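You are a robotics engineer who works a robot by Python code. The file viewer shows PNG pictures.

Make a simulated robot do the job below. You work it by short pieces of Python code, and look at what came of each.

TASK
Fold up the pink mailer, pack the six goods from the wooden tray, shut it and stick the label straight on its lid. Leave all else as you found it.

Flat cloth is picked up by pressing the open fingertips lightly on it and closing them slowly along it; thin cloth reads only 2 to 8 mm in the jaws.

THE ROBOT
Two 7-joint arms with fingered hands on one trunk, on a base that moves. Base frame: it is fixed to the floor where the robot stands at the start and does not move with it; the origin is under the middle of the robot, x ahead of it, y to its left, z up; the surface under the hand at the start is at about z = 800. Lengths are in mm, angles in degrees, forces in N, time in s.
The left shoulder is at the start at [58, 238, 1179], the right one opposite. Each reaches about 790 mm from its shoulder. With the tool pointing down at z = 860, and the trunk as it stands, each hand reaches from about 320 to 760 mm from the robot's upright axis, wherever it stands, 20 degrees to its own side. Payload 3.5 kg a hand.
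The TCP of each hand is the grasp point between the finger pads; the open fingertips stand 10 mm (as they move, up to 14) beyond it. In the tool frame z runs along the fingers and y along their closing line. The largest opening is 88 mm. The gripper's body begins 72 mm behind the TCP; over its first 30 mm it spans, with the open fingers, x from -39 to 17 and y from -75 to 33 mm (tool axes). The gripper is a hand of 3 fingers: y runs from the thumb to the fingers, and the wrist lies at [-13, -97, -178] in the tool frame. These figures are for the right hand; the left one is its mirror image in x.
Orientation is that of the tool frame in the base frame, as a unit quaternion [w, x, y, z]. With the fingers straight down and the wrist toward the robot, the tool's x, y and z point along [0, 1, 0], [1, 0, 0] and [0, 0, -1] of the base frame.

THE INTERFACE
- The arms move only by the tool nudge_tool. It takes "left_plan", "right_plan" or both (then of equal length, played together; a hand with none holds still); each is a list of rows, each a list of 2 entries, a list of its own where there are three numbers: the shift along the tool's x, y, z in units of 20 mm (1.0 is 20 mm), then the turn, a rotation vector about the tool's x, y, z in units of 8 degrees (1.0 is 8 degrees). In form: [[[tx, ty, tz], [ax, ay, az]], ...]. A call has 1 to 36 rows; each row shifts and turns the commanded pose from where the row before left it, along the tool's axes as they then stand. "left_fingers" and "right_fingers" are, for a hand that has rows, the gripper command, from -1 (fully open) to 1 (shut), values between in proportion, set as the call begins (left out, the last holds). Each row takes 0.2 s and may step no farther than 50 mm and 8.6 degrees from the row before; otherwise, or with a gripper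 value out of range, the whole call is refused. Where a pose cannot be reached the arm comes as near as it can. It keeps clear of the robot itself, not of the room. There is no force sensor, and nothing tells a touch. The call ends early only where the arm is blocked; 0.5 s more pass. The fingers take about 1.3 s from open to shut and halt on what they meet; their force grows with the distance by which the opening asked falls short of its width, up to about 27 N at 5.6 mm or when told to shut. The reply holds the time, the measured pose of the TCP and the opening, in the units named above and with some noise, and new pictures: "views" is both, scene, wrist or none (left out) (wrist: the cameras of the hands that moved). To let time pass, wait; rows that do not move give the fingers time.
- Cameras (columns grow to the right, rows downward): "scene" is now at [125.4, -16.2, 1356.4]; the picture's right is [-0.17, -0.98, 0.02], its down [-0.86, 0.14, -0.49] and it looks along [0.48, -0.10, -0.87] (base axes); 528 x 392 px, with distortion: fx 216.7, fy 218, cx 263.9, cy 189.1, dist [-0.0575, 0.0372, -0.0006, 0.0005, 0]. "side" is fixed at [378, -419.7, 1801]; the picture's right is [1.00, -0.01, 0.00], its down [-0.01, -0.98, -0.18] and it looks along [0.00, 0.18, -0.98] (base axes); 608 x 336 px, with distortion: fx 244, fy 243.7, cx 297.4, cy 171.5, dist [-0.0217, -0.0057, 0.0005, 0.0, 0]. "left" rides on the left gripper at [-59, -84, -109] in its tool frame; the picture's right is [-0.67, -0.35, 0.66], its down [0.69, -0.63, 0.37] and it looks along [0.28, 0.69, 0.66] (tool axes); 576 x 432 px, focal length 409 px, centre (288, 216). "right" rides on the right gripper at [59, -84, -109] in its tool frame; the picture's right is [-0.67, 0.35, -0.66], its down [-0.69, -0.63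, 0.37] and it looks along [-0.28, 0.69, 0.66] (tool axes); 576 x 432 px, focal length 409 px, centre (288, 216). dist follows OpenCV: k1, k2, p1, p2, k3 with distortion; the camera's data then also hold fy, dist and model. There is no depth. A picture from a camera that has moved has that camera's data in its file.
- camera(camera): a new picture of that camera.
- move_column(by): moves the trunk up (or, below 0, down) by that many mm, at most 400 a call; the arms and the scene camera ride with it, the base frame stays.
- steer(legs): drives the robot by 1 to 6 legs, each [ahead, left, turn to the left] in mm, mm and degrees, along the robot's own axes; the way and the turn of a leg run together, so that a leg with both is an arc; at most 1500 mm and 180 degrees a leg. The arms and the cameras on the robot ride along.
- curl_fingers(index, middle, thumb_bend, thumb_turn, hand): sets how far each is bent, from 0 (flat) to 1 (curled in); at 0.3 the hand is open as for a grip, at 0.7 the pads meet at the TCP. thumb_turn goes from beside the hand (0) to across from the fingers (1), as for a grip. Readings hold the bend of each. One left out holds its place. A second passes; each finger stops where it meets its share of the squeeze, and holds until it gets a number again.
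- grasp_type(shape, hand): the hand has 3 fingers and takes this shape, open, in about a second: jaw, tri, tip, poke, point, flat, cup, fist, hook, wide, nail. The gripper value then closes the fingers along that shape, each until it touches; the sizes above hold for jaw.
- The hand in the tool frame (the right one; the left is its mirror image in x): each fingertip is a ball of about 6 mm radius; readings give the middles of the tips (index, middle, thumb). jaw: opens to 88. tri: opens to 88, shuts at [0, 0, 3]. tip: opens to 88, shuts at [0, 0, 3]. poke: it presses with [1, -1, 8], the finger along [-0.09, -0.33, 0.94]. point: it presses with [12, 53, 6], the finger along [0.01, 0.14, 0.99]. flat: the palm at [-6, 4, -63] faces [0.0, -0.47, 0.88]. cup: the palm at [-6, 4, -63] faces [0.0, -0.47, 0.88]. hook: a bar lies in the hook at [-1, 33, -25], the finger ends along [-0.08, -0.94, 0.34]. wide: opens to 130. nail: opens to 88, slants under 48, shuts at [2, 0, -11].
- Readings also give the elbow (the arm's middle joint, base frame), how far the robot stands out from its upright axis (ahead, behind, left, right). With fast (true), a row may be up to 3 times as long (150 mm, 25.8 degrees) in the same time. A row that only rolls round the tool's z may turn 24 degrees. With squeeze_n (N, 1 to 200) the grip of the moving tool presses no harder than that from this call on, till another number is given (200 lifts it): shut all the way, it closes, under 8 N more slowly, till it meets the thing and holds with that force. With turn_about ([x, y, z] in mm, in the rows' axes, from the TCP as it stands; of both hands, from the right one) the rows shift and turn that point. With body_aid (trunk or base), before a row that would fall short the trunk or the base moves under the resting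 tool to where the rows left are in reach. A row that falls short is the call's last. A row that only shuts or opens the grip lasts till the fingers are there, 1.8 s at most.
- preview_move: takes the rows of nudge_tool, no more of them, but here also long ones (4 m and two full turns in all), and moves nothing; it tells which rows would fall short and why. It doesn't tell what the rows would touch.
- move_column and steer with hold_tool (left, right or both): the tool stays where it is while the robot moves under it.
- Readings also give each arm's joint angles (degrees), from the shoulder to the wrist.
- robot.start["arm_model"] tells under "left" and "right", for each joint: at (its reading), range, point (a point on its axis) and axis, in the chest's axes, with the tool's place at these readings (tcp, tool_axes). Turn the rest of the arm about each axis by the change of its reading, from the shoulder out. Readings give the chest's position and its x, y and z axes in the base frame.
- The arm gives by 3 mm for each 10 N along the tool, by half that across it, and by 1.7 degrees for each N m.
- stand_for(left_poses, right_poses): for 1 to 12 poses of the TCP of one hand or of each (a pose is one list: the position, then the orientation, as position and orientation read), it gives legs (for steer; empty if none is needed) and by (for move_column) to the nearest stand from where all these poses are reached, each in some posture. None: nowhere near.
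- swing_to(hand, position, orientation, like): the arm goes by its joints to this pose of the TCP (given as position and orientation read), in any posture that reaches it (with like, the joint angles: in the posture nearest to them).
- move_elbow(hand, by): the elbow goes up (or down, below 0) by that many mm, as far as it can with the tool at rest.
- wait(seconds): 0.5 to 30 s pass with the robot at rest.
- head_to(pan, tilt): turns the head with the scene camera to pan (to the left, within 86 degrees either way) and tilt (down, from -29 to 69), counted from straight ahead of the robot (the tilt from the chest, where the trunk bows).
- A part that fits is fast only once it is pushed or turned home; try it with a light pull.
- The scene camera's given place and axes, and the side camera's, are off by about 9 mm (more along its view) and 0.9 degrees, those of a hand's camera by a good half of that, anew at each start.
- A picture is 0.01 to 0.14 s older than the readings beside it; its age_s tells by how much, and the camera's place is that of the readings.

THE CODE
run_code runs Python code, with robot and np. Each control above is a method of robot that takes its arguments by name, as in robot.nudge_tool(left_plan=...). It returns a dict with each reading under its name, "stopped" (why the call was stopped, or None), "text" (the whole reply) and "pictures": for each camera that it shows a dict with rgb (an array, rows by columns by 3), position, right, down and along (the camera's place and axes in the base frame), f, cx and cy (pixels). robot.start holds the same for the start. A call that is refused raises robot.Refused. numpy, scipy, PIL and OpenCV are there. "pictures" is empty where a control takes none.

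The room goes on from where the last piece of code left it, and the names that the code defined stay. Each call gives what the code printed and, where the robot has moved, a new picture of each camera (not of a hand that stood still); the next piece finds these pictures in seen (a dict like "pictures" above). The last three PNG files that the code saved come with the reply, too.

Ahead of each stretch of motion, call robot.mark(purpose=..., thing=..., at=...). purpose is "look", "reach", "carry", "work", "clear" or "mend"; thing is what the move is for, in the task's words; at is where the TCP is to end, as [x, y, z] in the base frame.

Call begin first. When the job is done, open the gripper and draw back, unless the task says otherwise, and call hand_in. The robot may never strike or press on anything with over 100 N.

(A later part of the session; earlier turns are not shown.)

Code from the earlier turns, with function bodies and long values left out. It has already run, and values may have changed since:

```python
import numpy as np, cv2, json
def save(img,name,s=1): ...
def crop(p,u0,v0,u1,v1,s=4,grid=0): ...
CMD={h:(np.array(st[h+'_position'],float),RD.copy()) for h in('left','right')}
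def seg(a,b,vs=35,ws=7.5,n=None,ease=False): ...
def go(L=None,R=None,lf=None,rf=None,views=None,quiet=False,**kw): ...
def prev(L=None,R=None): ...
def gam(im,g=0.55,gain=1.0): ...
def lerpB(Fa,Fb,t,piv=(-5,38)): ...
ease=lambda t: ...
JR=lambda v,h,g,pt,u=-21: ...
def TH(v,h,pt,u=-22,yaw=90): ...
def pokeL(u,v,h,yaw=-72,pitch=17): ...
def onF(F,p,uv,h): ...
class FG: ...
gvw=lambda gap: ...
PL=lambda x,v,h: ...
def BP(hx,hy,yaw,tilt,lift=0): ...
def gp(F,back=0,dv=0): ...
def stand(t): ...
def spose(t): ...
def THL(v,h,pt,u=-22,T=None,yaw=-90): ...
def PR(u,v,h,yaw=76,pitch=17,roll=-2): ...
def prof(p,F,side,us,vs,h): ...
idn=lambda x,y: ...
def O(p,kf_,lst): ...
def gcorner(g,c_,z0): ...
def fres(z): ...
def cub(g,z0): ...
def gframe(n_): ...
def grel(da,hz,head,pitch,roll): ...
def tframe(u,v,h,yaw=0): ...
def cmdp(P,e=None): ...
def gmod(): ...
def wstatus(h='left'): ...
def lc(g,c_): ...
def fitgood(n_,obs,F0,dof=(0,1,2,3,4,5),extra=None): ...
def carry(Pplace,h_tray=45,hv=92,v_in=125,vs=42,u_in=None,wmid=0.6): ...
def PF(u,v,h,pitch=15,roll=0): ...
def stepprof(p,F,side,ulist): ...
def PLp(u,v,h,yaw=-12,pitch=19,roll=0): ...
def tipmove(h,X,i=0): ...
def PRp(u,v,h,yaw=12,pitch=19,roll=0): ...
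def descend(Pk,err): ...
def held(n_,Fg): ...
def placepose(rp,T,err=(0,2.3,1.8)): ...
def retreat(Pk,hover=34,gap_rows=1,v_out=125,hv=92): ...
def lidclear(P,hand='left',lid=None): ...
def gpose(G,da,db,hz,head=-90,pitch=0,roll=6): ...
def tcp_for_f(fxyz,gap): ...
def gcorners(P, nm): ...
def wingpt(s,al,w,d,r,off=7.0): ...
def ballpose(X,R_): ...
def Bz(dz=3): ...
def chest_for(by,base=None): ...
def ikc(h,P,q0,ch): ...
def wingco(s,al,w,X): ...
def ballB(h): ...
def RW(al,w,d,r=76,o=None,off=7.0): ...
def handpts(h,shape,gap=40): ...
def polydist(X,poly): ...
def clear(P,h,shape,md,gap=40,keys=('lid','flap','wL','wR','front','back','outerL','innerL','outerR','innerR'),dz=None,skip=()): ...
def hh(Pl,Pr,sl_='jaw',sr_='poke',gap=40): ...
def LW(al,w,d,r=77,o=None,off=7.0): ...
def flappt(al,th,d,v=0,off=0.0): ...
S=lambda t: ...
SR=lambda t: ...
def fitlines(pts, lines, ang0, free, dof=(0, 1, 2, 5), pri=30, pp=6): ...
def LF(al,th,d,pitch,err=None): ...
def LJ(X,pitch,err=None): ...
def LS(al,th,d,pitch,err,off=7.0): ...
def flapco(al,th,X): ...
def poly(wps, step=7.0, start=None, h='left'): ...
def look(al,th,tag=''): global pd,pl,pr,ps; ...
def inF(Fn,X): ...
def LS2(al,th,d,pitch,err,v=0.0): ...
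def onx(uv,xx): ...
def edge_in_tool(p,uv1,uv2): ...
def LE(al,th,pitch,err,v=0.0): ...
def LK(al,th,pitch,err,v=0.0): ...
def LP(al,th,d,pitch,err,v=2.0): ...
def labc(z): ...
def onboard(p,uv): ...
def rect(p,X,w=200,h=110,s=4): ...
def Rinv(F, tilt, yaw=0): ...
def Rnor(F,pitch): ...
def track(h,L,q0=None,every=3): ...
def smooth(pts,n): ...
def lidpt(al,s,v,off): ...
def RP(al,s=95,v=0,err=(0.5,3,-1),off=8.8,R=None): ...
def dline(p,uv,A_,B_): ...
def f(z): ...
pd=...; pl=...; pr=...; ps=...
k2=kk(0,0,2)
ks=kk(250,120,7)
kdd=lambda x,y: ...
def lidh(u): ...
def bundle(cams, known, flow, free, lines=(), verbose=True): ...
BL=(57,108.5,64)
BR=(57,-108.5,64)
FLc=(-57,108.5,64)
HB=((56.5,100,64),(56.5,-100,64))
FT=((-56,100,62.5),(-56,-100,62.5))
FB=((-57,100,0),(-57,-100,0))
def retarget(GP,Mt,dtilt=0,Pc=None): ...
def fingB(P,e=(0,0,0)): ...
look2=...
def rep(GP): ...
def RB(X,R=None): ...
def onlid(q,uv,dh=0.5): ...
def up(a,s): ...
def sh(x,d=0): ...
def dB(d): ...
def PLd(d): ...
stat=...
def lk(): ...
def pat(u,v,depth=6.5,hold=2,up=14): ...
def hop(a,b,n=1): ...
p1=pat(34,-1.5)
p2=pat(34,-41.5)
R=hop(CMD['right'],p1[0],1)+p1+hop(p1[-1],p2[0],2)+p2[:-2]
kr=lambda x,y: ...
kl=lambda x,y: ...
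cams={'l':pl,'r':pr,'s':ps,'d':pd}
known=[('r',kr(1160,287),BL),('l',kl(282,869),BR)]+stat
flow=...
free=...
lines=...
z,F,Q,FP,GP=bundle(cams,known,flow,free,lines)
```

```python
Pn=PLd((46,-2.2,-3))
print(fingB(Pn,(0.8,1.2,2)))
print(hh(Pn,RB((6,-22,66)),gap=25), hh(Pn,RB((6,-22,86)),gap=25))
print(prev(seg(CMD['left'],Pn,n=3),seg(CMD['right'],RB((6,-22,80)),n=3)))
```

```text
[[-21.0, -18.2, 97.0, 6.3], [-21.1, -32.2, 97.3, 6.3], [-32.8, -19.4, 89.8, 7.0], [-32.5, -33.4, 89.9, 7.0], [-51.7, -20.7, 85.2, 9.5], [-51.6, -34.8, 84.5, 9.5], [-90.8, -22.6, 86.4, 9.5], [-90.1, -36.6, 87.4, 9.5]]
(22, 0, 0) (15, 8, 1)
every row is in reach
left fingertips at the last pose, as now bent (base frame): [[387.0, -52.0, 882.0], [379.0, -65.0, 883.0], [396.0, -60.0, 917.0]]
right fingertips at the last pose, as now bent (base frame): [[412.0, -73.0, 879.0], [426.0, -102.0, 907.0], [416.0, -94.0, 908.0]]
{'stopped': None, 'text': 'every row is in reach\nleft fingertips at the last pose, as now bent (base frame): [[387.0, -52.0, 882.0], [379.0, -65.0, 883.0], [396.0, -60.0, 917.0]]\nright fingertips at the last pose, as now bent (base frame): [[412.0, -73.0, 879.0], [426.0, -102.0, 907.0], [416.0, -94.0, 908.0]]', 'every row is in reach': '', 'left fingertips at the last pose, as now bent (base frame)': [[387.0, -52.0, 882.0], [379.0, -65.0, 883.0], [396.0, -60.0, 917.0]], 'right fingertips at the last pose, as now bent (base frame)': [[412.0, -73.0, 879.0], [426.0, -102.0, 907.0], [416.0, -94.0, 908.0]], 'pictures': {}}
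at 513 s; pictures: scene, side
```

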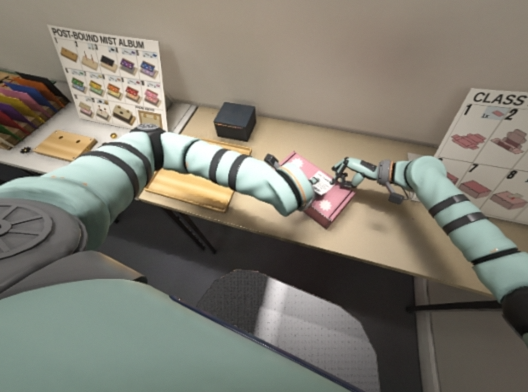

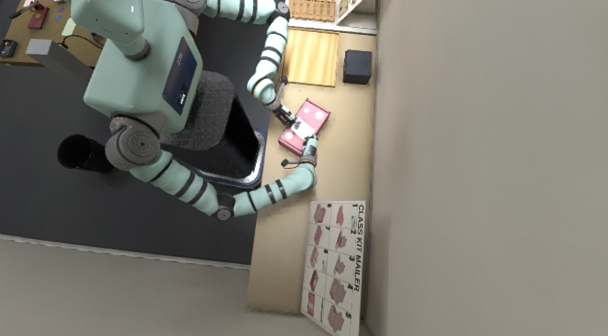

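```python
p3=pat(5,-21,hold=3)
Rr=[CMD['right']]*2+[RB((35.2,-42.5,69)),RB((33,-41,78))]+[RB((22,-33,82)),RB((11,-25,82))]+p3[:-2]
Ll=seg(CMD['left'],Pn,n=3)
robot.mark(purpose='work',thing='label',at=list(map(float,Rr[-1][0])))
go(Ll,Rr)
lk()
```

```text
t 516.6
left B [-25.4 -24.7 100.9] err [-2.2 -0.4  2.8] aerr [-0.3 -0.1  0.5] gap 25.0 bend [0.59, 0.6, 0.58, 1.0] q [57.4, 37.1, -73.0, 122.1, 58.3, -95.9, -72.8] elb [321.1, 292.6, 1055.7]
   tips(B) [[-28.6, -21.6, 82.4], [-27.7, -36.0, 83.5], [-16.6, -23.6, 117.6]] tool [[-4.8, 18.0, 3.7], [9.7, 18.1, 3.7], [0.8, -18.8, 2.3]]
right B [  7.7 -22.3  69.2] err [0.  3.3 4.6] aerr [-0.1 -0.1  0.4] gap 0.1 bend [0.71, 0.93, 1.0, 1.0] q [43.9, 28.7, -45.6, 76.5, 126.1, -57.7, -29.0] elb [140.3, -379.5, 1001.0]
   tips(B) [[4.1, -20.9, 68.8], [32.6, -41.0, 95.7], [19.2, -38.4, 97.5]] tool [[2.7, 0.8, 2.6], [-6.9, -3.9, -40.1], [5.3, -1.9, -34.1]]
at 517 s; pictures: scene, right, left, side, c.png, a.png, b.png
```

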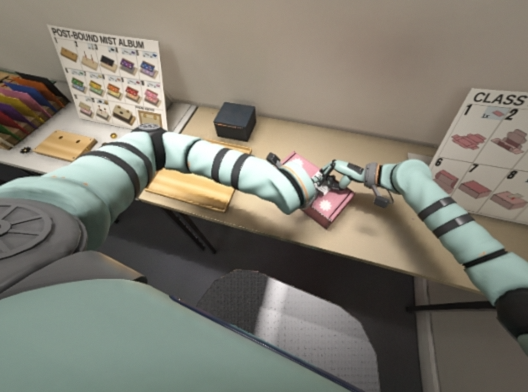

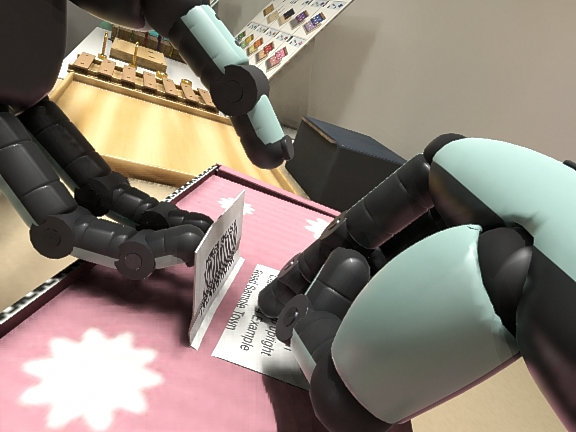

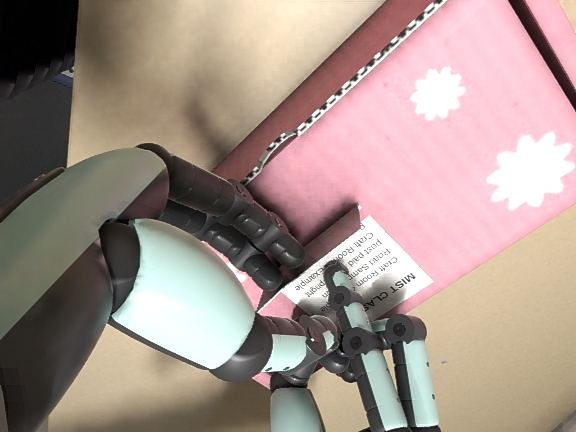

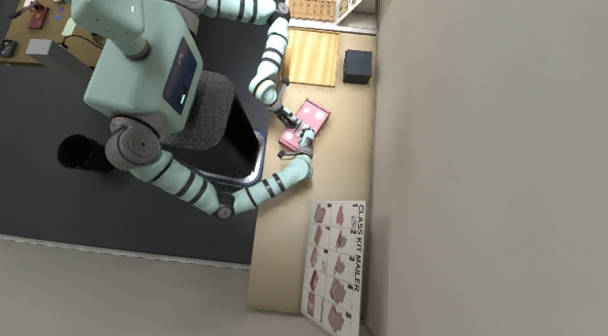

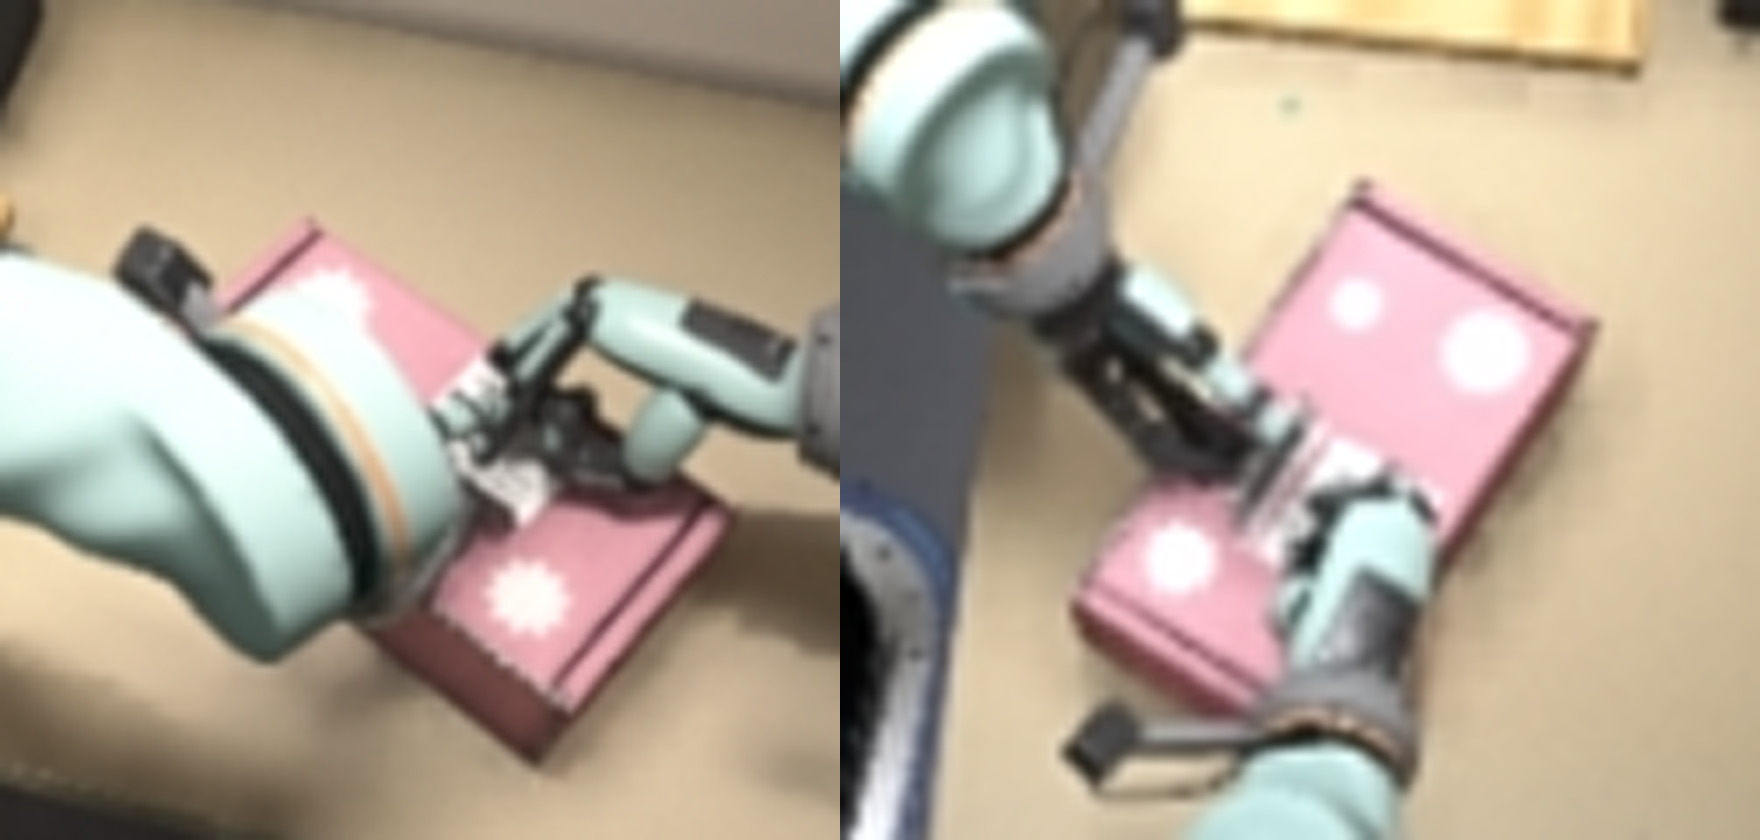

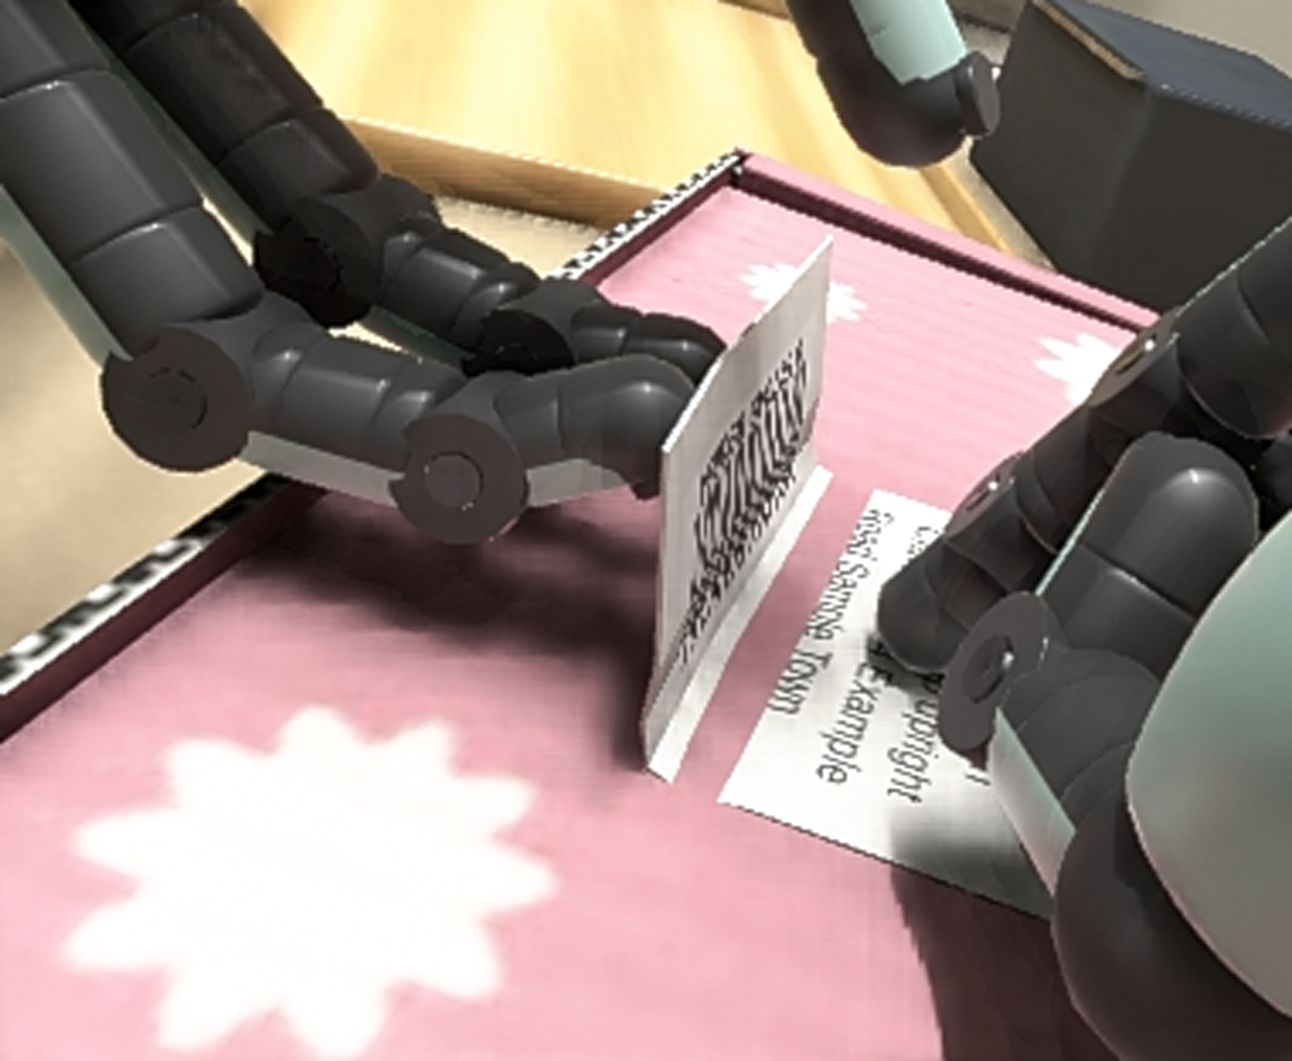

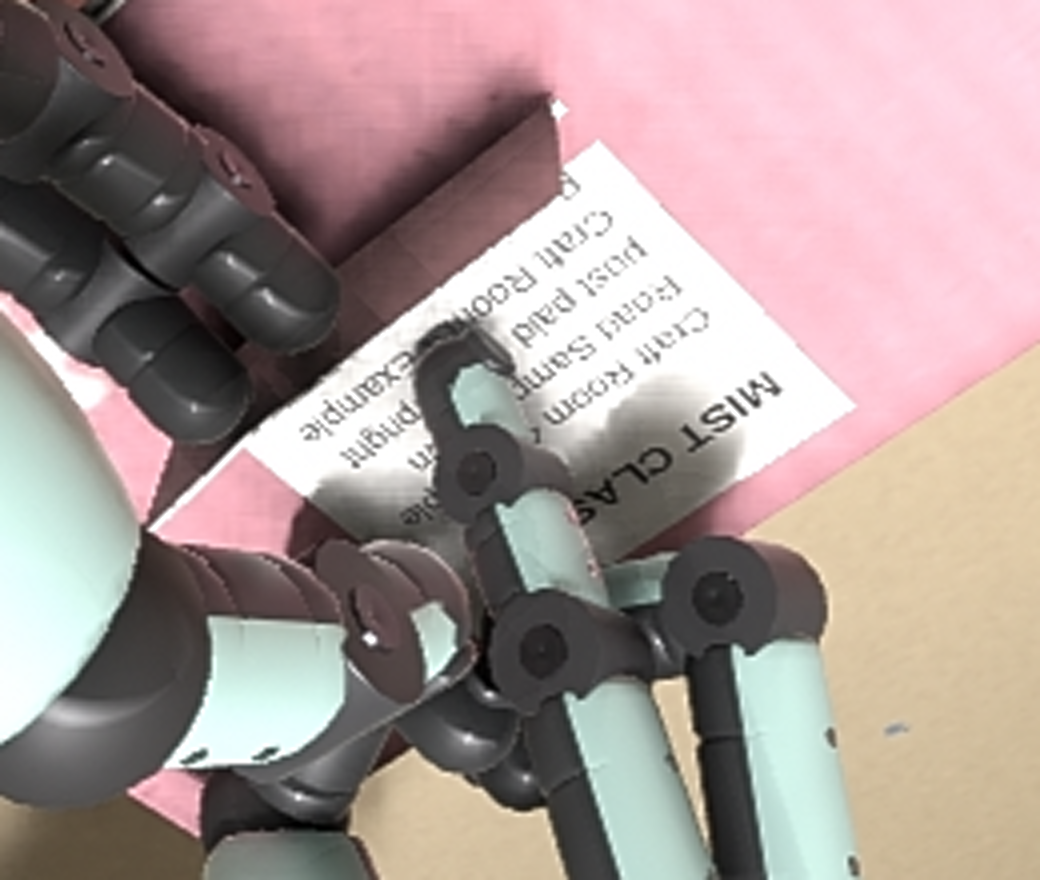

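```python
pr_pin=pr; pl_pin=pl
robot.mark(purpose='clear',thing='label',at=list(map(float,PLd((-10,-2.2,2))[0])))
go(seg(CMD['left'],PLd((28,-2.2,-1)),n=5))
lk()
```

```text
t 518.0
left B [-42.2 -22.8 101.3] err [-1.   1.4  1.2] aerr [-0.3 -0.   0.6] gap 25.0 bend [0.59, 0.6, 0.58, 1.0] q [56.4, 38.4, -73.6, 125.9, 58.0, -98.2, -70.3] elb [320.2, 301.5, 1056.2]
   tips(B) [[-45.4, -19.8, 82.8], [-44.5, -34.2, 83.9], [-33.3, -21.7, 118.0]] tool [[-4.8, 18.0, 3.7], [9.7, 18.1, 3.7], [0.8, -18.8, 2.3]]
at 518 s; pictures: scene, left, side, c.png, a.png, b.png
```

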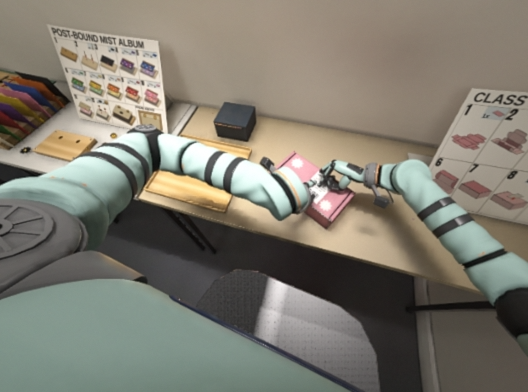

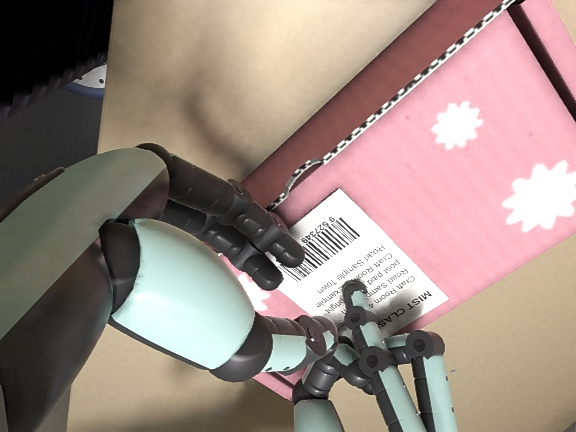

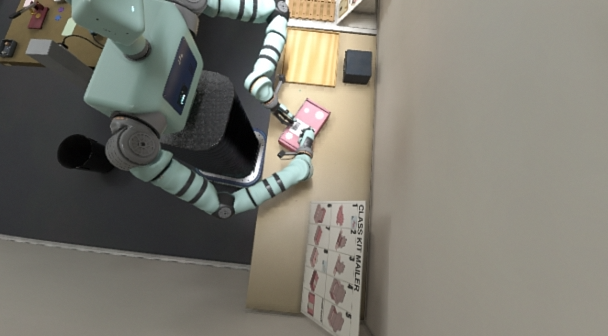

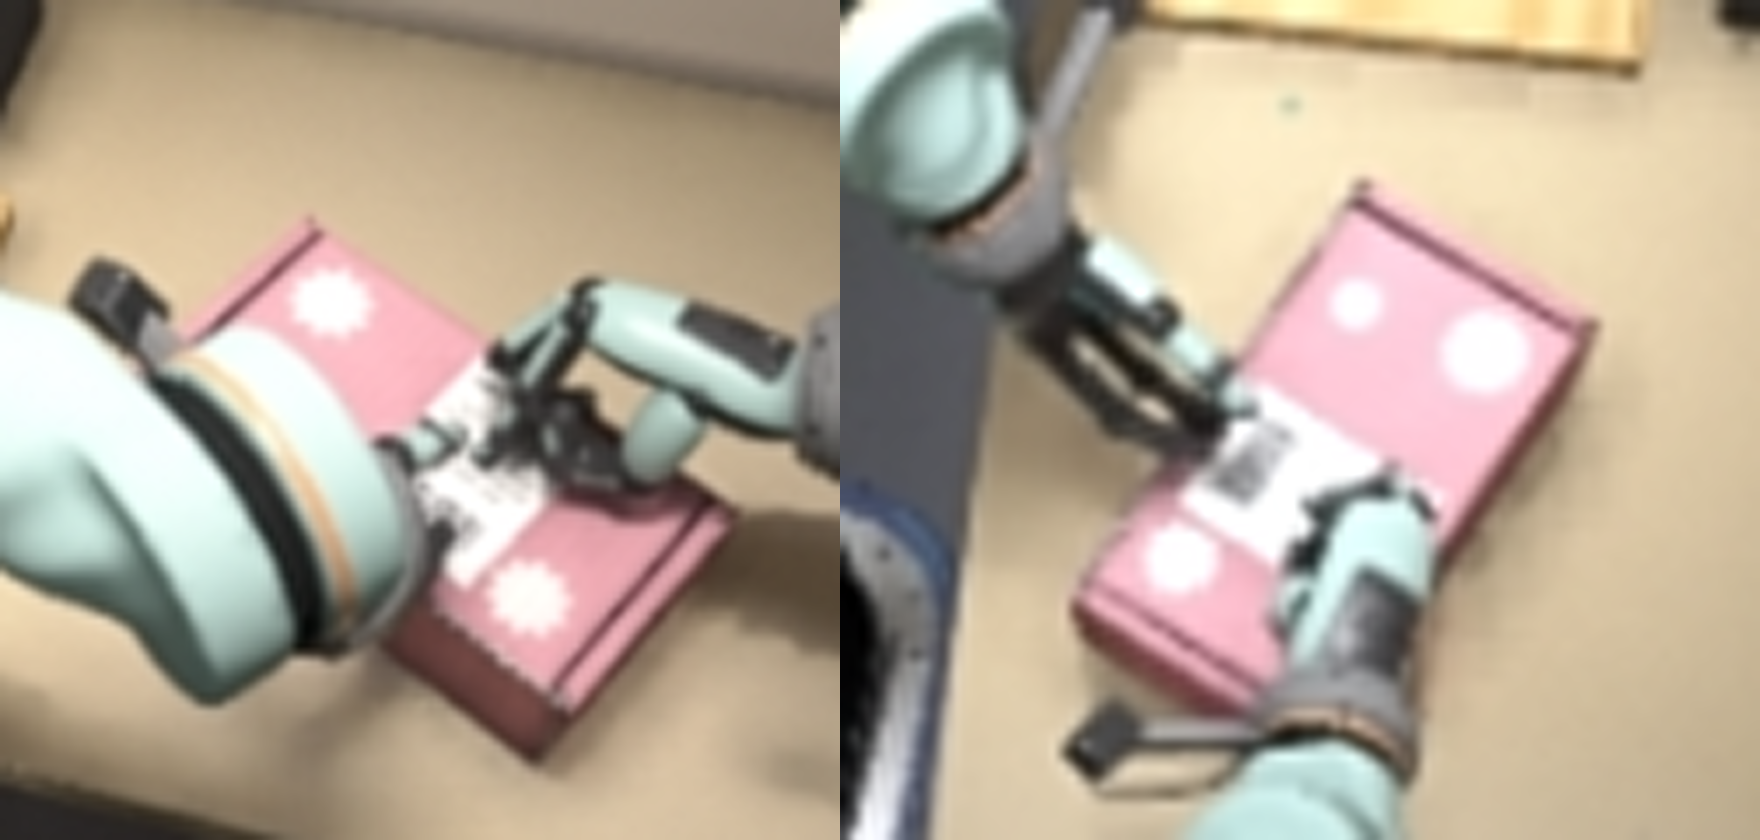

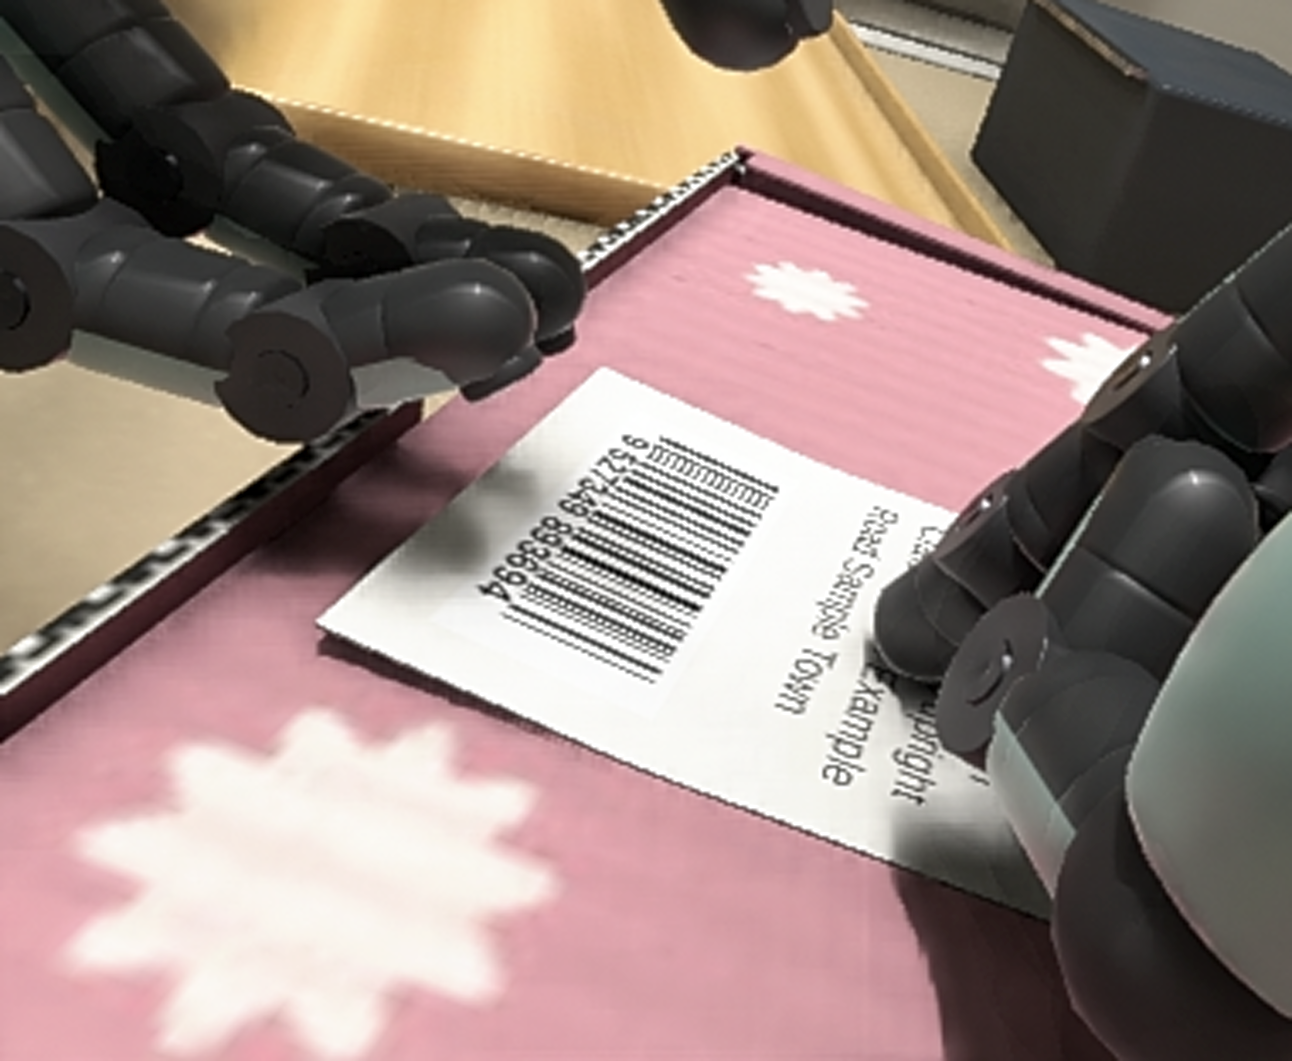

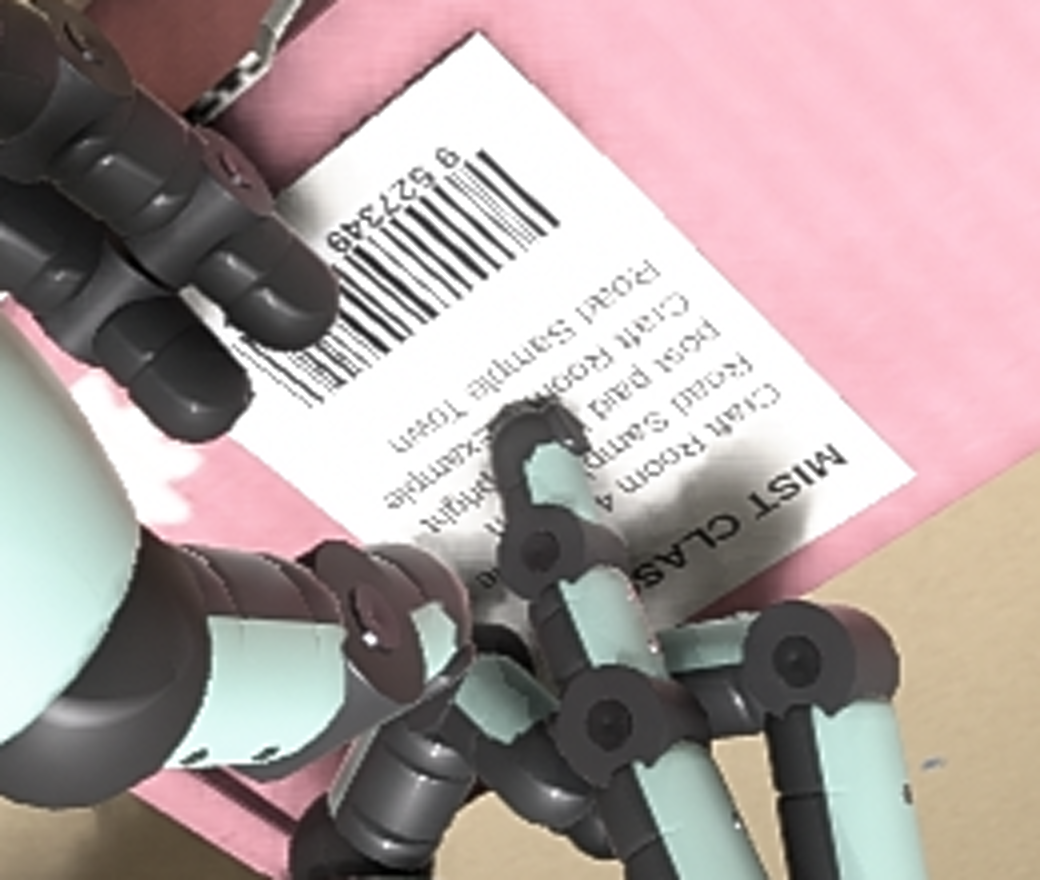

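```python
save(crop(pl,0,0,576,432,s=2.5),'b.png')
save(gam(crop(pr,0,120,380,432,s=3.4),0.9),'a.png')
```

```text
at 518 s; pictures: b.png, a.png
```

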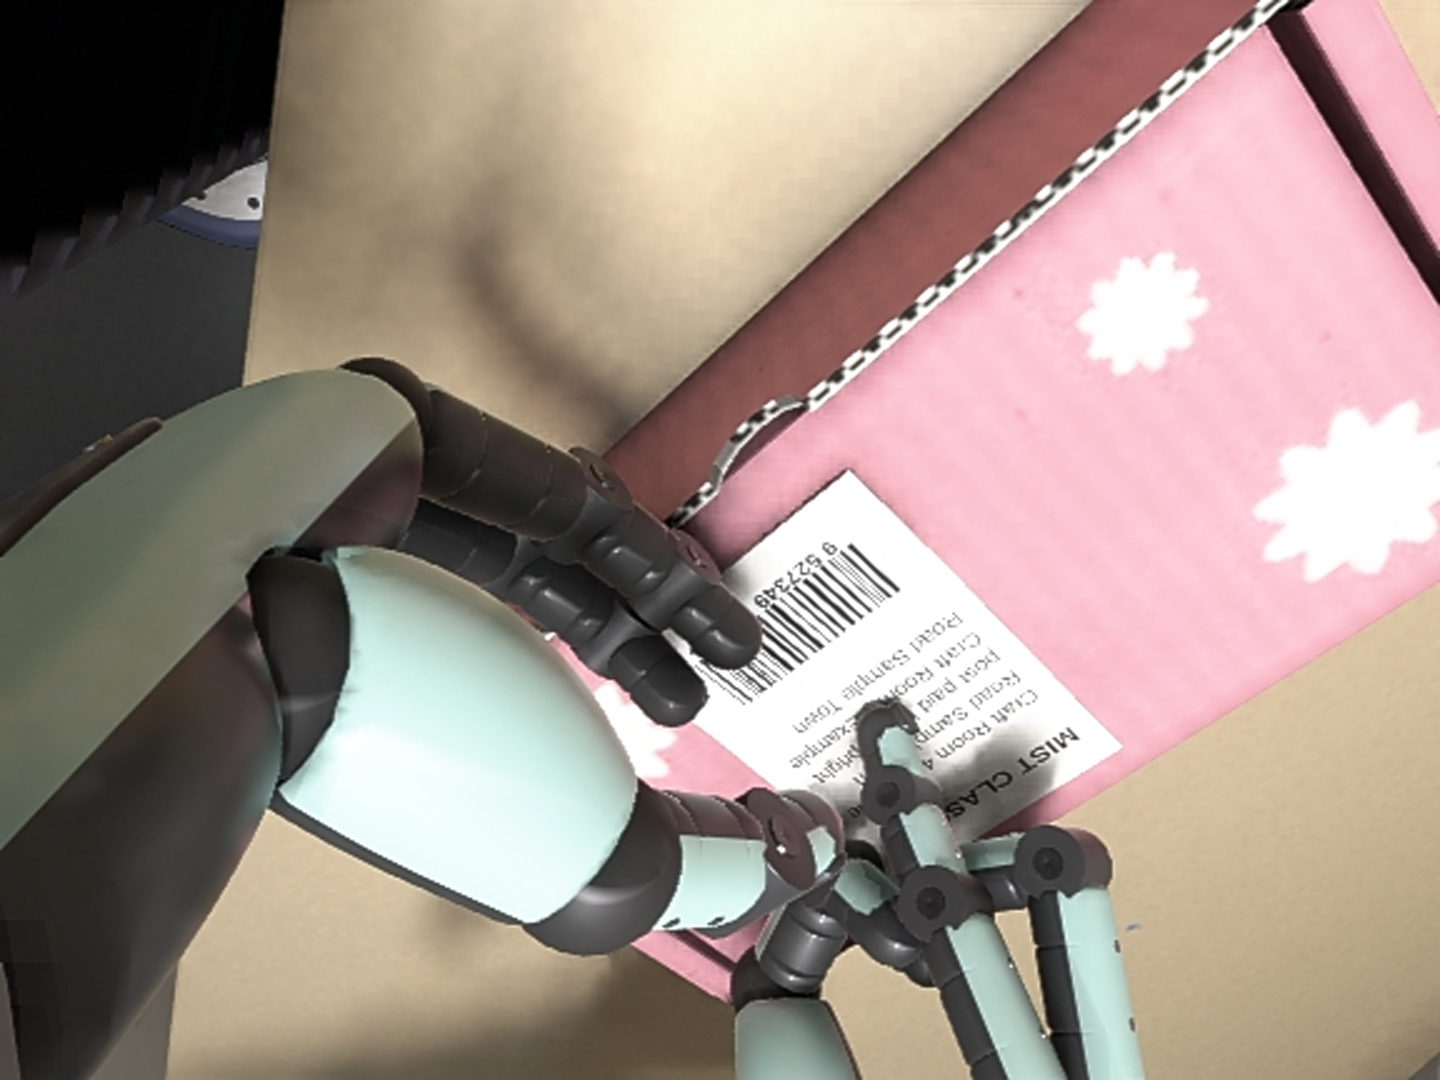

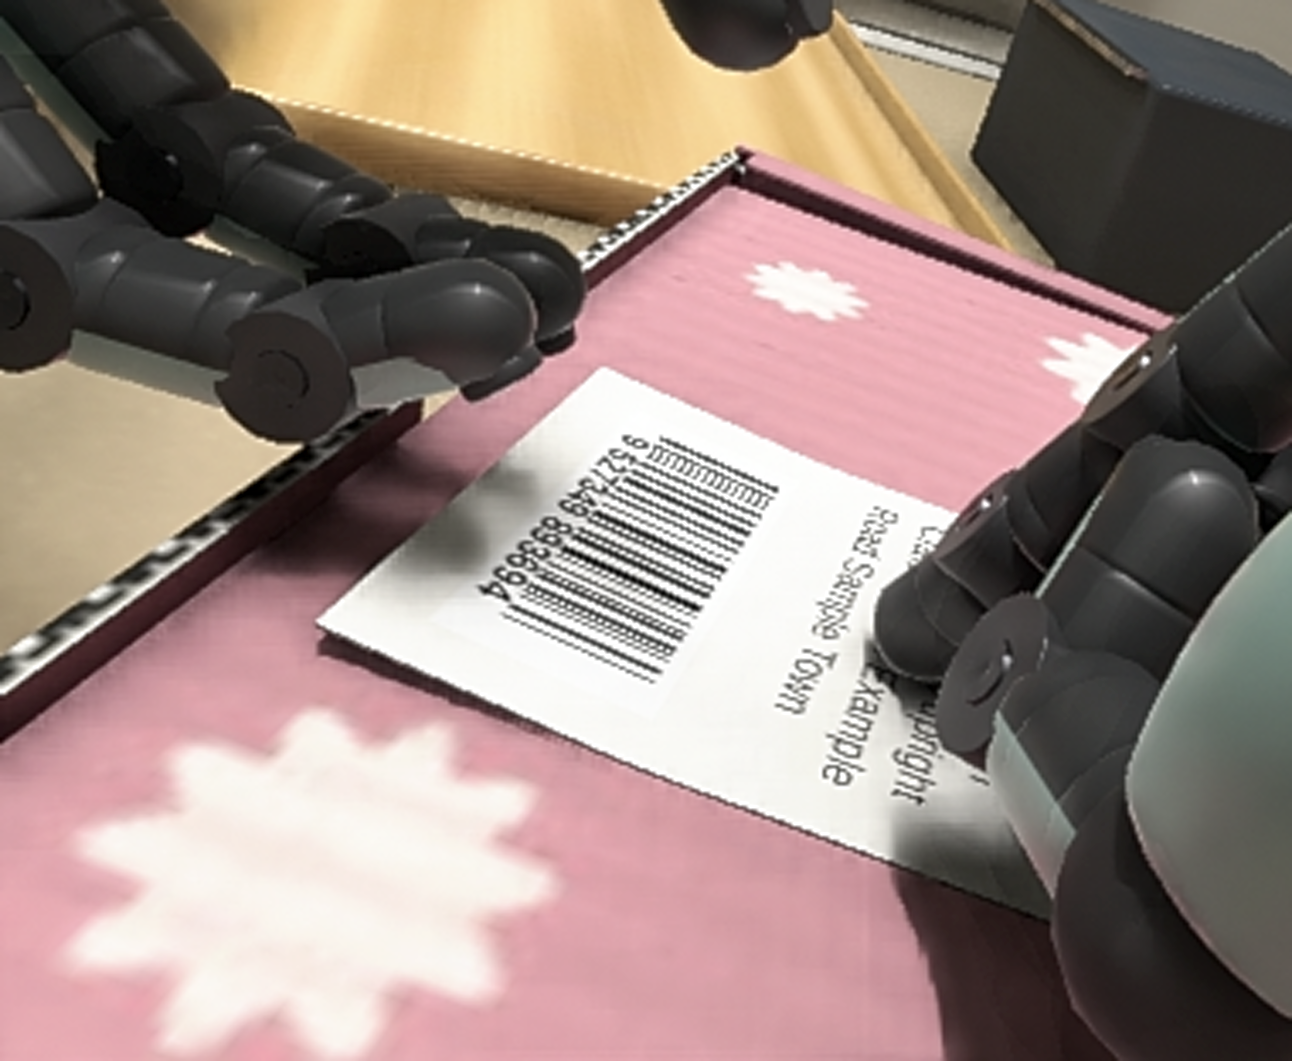

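```python
kb=lambda x,y:((x+0.5)/2.5-0.5,(y+0.5)/2.5-0.5)
cams={'l':pl,'r':pr,'s':ps,'d':pd}
known=[('r',kr(740,151),FLc)]+stat
flow={'big':[('l',kb(1361,490)),('s',ks(330,301)),('d',kdd(1487,352))],'small':[('l',kb(1143,313)),('r',kr(807,291)),('d',kdd(1357,305))],'right':[('r',kr(305,880)),('s',ks(529,597)),('d',kdd(1180,558))]}
free={'nl':[('l',kb(850,470)),('r',kr(604,367))],'nr':[('s',ks(465,585)),('d',kdd(1180,502)),('r',kr(316,626))]}
lines=[('l',kb(1439,580),*HB),('l',kb(1060,820),*HB),('l',kb(1265,10),*FT),('l',kb(820,393),*FT),('l',kb(1088,0),*FB),('l',kb(610,452),*FB),('r',kr(5,678),*FT)]
z,F,Q,FP,GP=bundle(cams,known,flow,free,lines)
def ang(a,b): 
    d=np.array(b)-np.array(a); return round(float(np.degrees(np.arctan2(d[1],d[0]))),1)
a=[onlid(Q['l'],kb(*p)) for p in [(850,470),(988,610),(1123,747),(1000,826),(730,572)]]
b=[onlid(Q['r'],kr(*p)) for p in [(316,626),(640,762),(1045,918),(604,367),(945,510)]]
print(np.round(a,1),np.round(b,1))
print('left edge',ang(a[1],a[2]),ang(a[0],a[2]),'far',ang(a[3],a[2])-90,'right edge',ang(b[1],b[2]),'near',ang(b[0],b[3])-90)
e=[onlid(Q['l'],kb(*p),dh=0) for p in [(1267,32),(1439,290)]]
print('lid left edge',np.round(e,1),ang(*e))
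```

```text
box [-1.1 -1.7 -0.2] cams {'l': [-0.4, 0.3, 0.9, 0.1, 0.3, -0.1], 'r': [1.1, 1.4, 0.1, 0.5, -0.2, 0.1], 's': [0.9, -1.1, 0.4, -0.0, 0.2, -0.1], 'd': [-1.5, -0.7, -0.1, -0.0, -0.0, 0.1]}
{'big': [26.7, 73.2, 63.6], 'small': [-29.3, 62.4, 61.6], 'right': [-29.4, -69.7, 61.6], 'nl': [-42.2, 9.8, 63.8], 'nr': [-42.3, -48.9, 63.4]}
res [-0.  -0.6  0.1  0.9 -0.1 -0.3 -1.1  2.1 -0.5 -0.5 -0.8  0.3 -0.4 -1.4
 -0.1 -0.1  0.1 -0.3 -0.1  0.2 -0.3 -0.2  0.3 -0.   0.2 -0.1 -0.  -0.2
  0.4 -0.  -0.1  0.7  0.4  0.2 -0.4  0.   0.1 -0.4  0.4 -0.3 -0.2  0.1
  0.8 -0.2 -0.   0.8 -0.3 -1.7  0.8]
[[-41.3   9.2  61.7]
 [ -0.1   9.   63.1]
 [ 47.5   8.8  64.8]
 [ 47.6 -23.   64.8]
 [-40.9 -20.6  61.7]] [[-43.2 -46.9  61.6]
 [-13.5 -48.1  62.7]
 [ 22.3 -48.   63.9]
 [-43.2  14.   61.6]
 [  2.9  10.9  63.2]]
left edge -0.2 -0.3 far 0.20000000000000284 right edge 0.2 near 0.0
lid left edge [[-52.5  98.2  60.8]
 [  1.4  99.6  62.7]] 1.5
at 518 s; pictures: none, as the robot has not moved
```

```python
Pl1=PLd((-22,18,28))
Ll=smooth([CMD['left'],PLd((8,0,6)),Pl1],6) if False else seg(CMD['left'],PLd((8,2,8)),n=3)+seg(PLd((8,2,8)),Pl1,n=4)
print(track('left',Ll))
spots=[(2.5,-39,6.0),(-27.5,-39,5.5),(-27.5,-19.5,5.5)]
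Rr=[RB((6.2,-22,68)),RB((6,-23,76))]
for u,v,d in spots:
    p=pat(u,v,depth=d,hold=2)
    Rr+=hop(Rr[-1],p[0],1)+p
Rr=Rr[:-2]
print(len(Rr), hh(Pl1,RB((-27,0,66)),gap=25))
robot.mark(purpose='work',thing='label',at=list(map(float,Rr[-1][0])))
go(Ll,Rr)
lk()
```

```text
0 [56, 38, -74, 126, 58, -98, -71] 0.0 0.0 dq 0 elb [316, 304, 1058] wr [255, 23, 1058]
3 [56, 41, -74, 132, 59, -101, -68] 0.0 0.0 dq 2 elb [314, 318, 1063] wr [241, 40, 1069]
6 [56, 45, -73, 138, 62, -104, -65] 0.0 0.0 dq 2 elb [312, 337, 1073] wr [229, 62, 1084]
[  55.52618724   45.46811003  -73.15606778  137.96094261   61.57379761
 -103.89801534  -65.24674685]
27 (65, 0, 1)
t 524.0
left B [-90.9  -3.3 131.6] err [0.2 0.8 2.5] aerr [-0.   0.3  0.6] gap 25.0 bend [0.59, 0.6, 0.58, 1.0] q [55.5, 45.8, -72.7, 139.3, 62.8, -105.6, -63.7] elb [313.7, 336.4, 1073.3]
   tips(B) [[-94.2, -0.1, 113.2], [-93.4, -14.5, 114.2], [-82.0, -2.2, 148.3]] tool [[-4.8, 18.0, 3.7], [9.7, 18.1, 3.7], [0.8, -18.8, 2.3]]
right B [-24.8 -21.3  66.3] err [0.  2.8 1.8] aerr [-0.  -0.2  0.4] gap 0.1 bend [0.7, 0.93, 1.0, 1.0] q [41.5, 29.9, -48.2, 83.7, 121.0, -52.3, -26.0] elb [126.0, -382.1, 992.7]
   tips(B) [[-27.6, -19.1, 65.9], [-0.0, -40.1, 92.8], [-12.4, -37.7, 93.3]] tool [[1.9, 1.6, 2.5], [-6.9, -3.9, -40.1], [3.9, -2.6, -33.6]]
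at 524 s; pictures: scene, right, left, side, c.png, a.png, b.png
```

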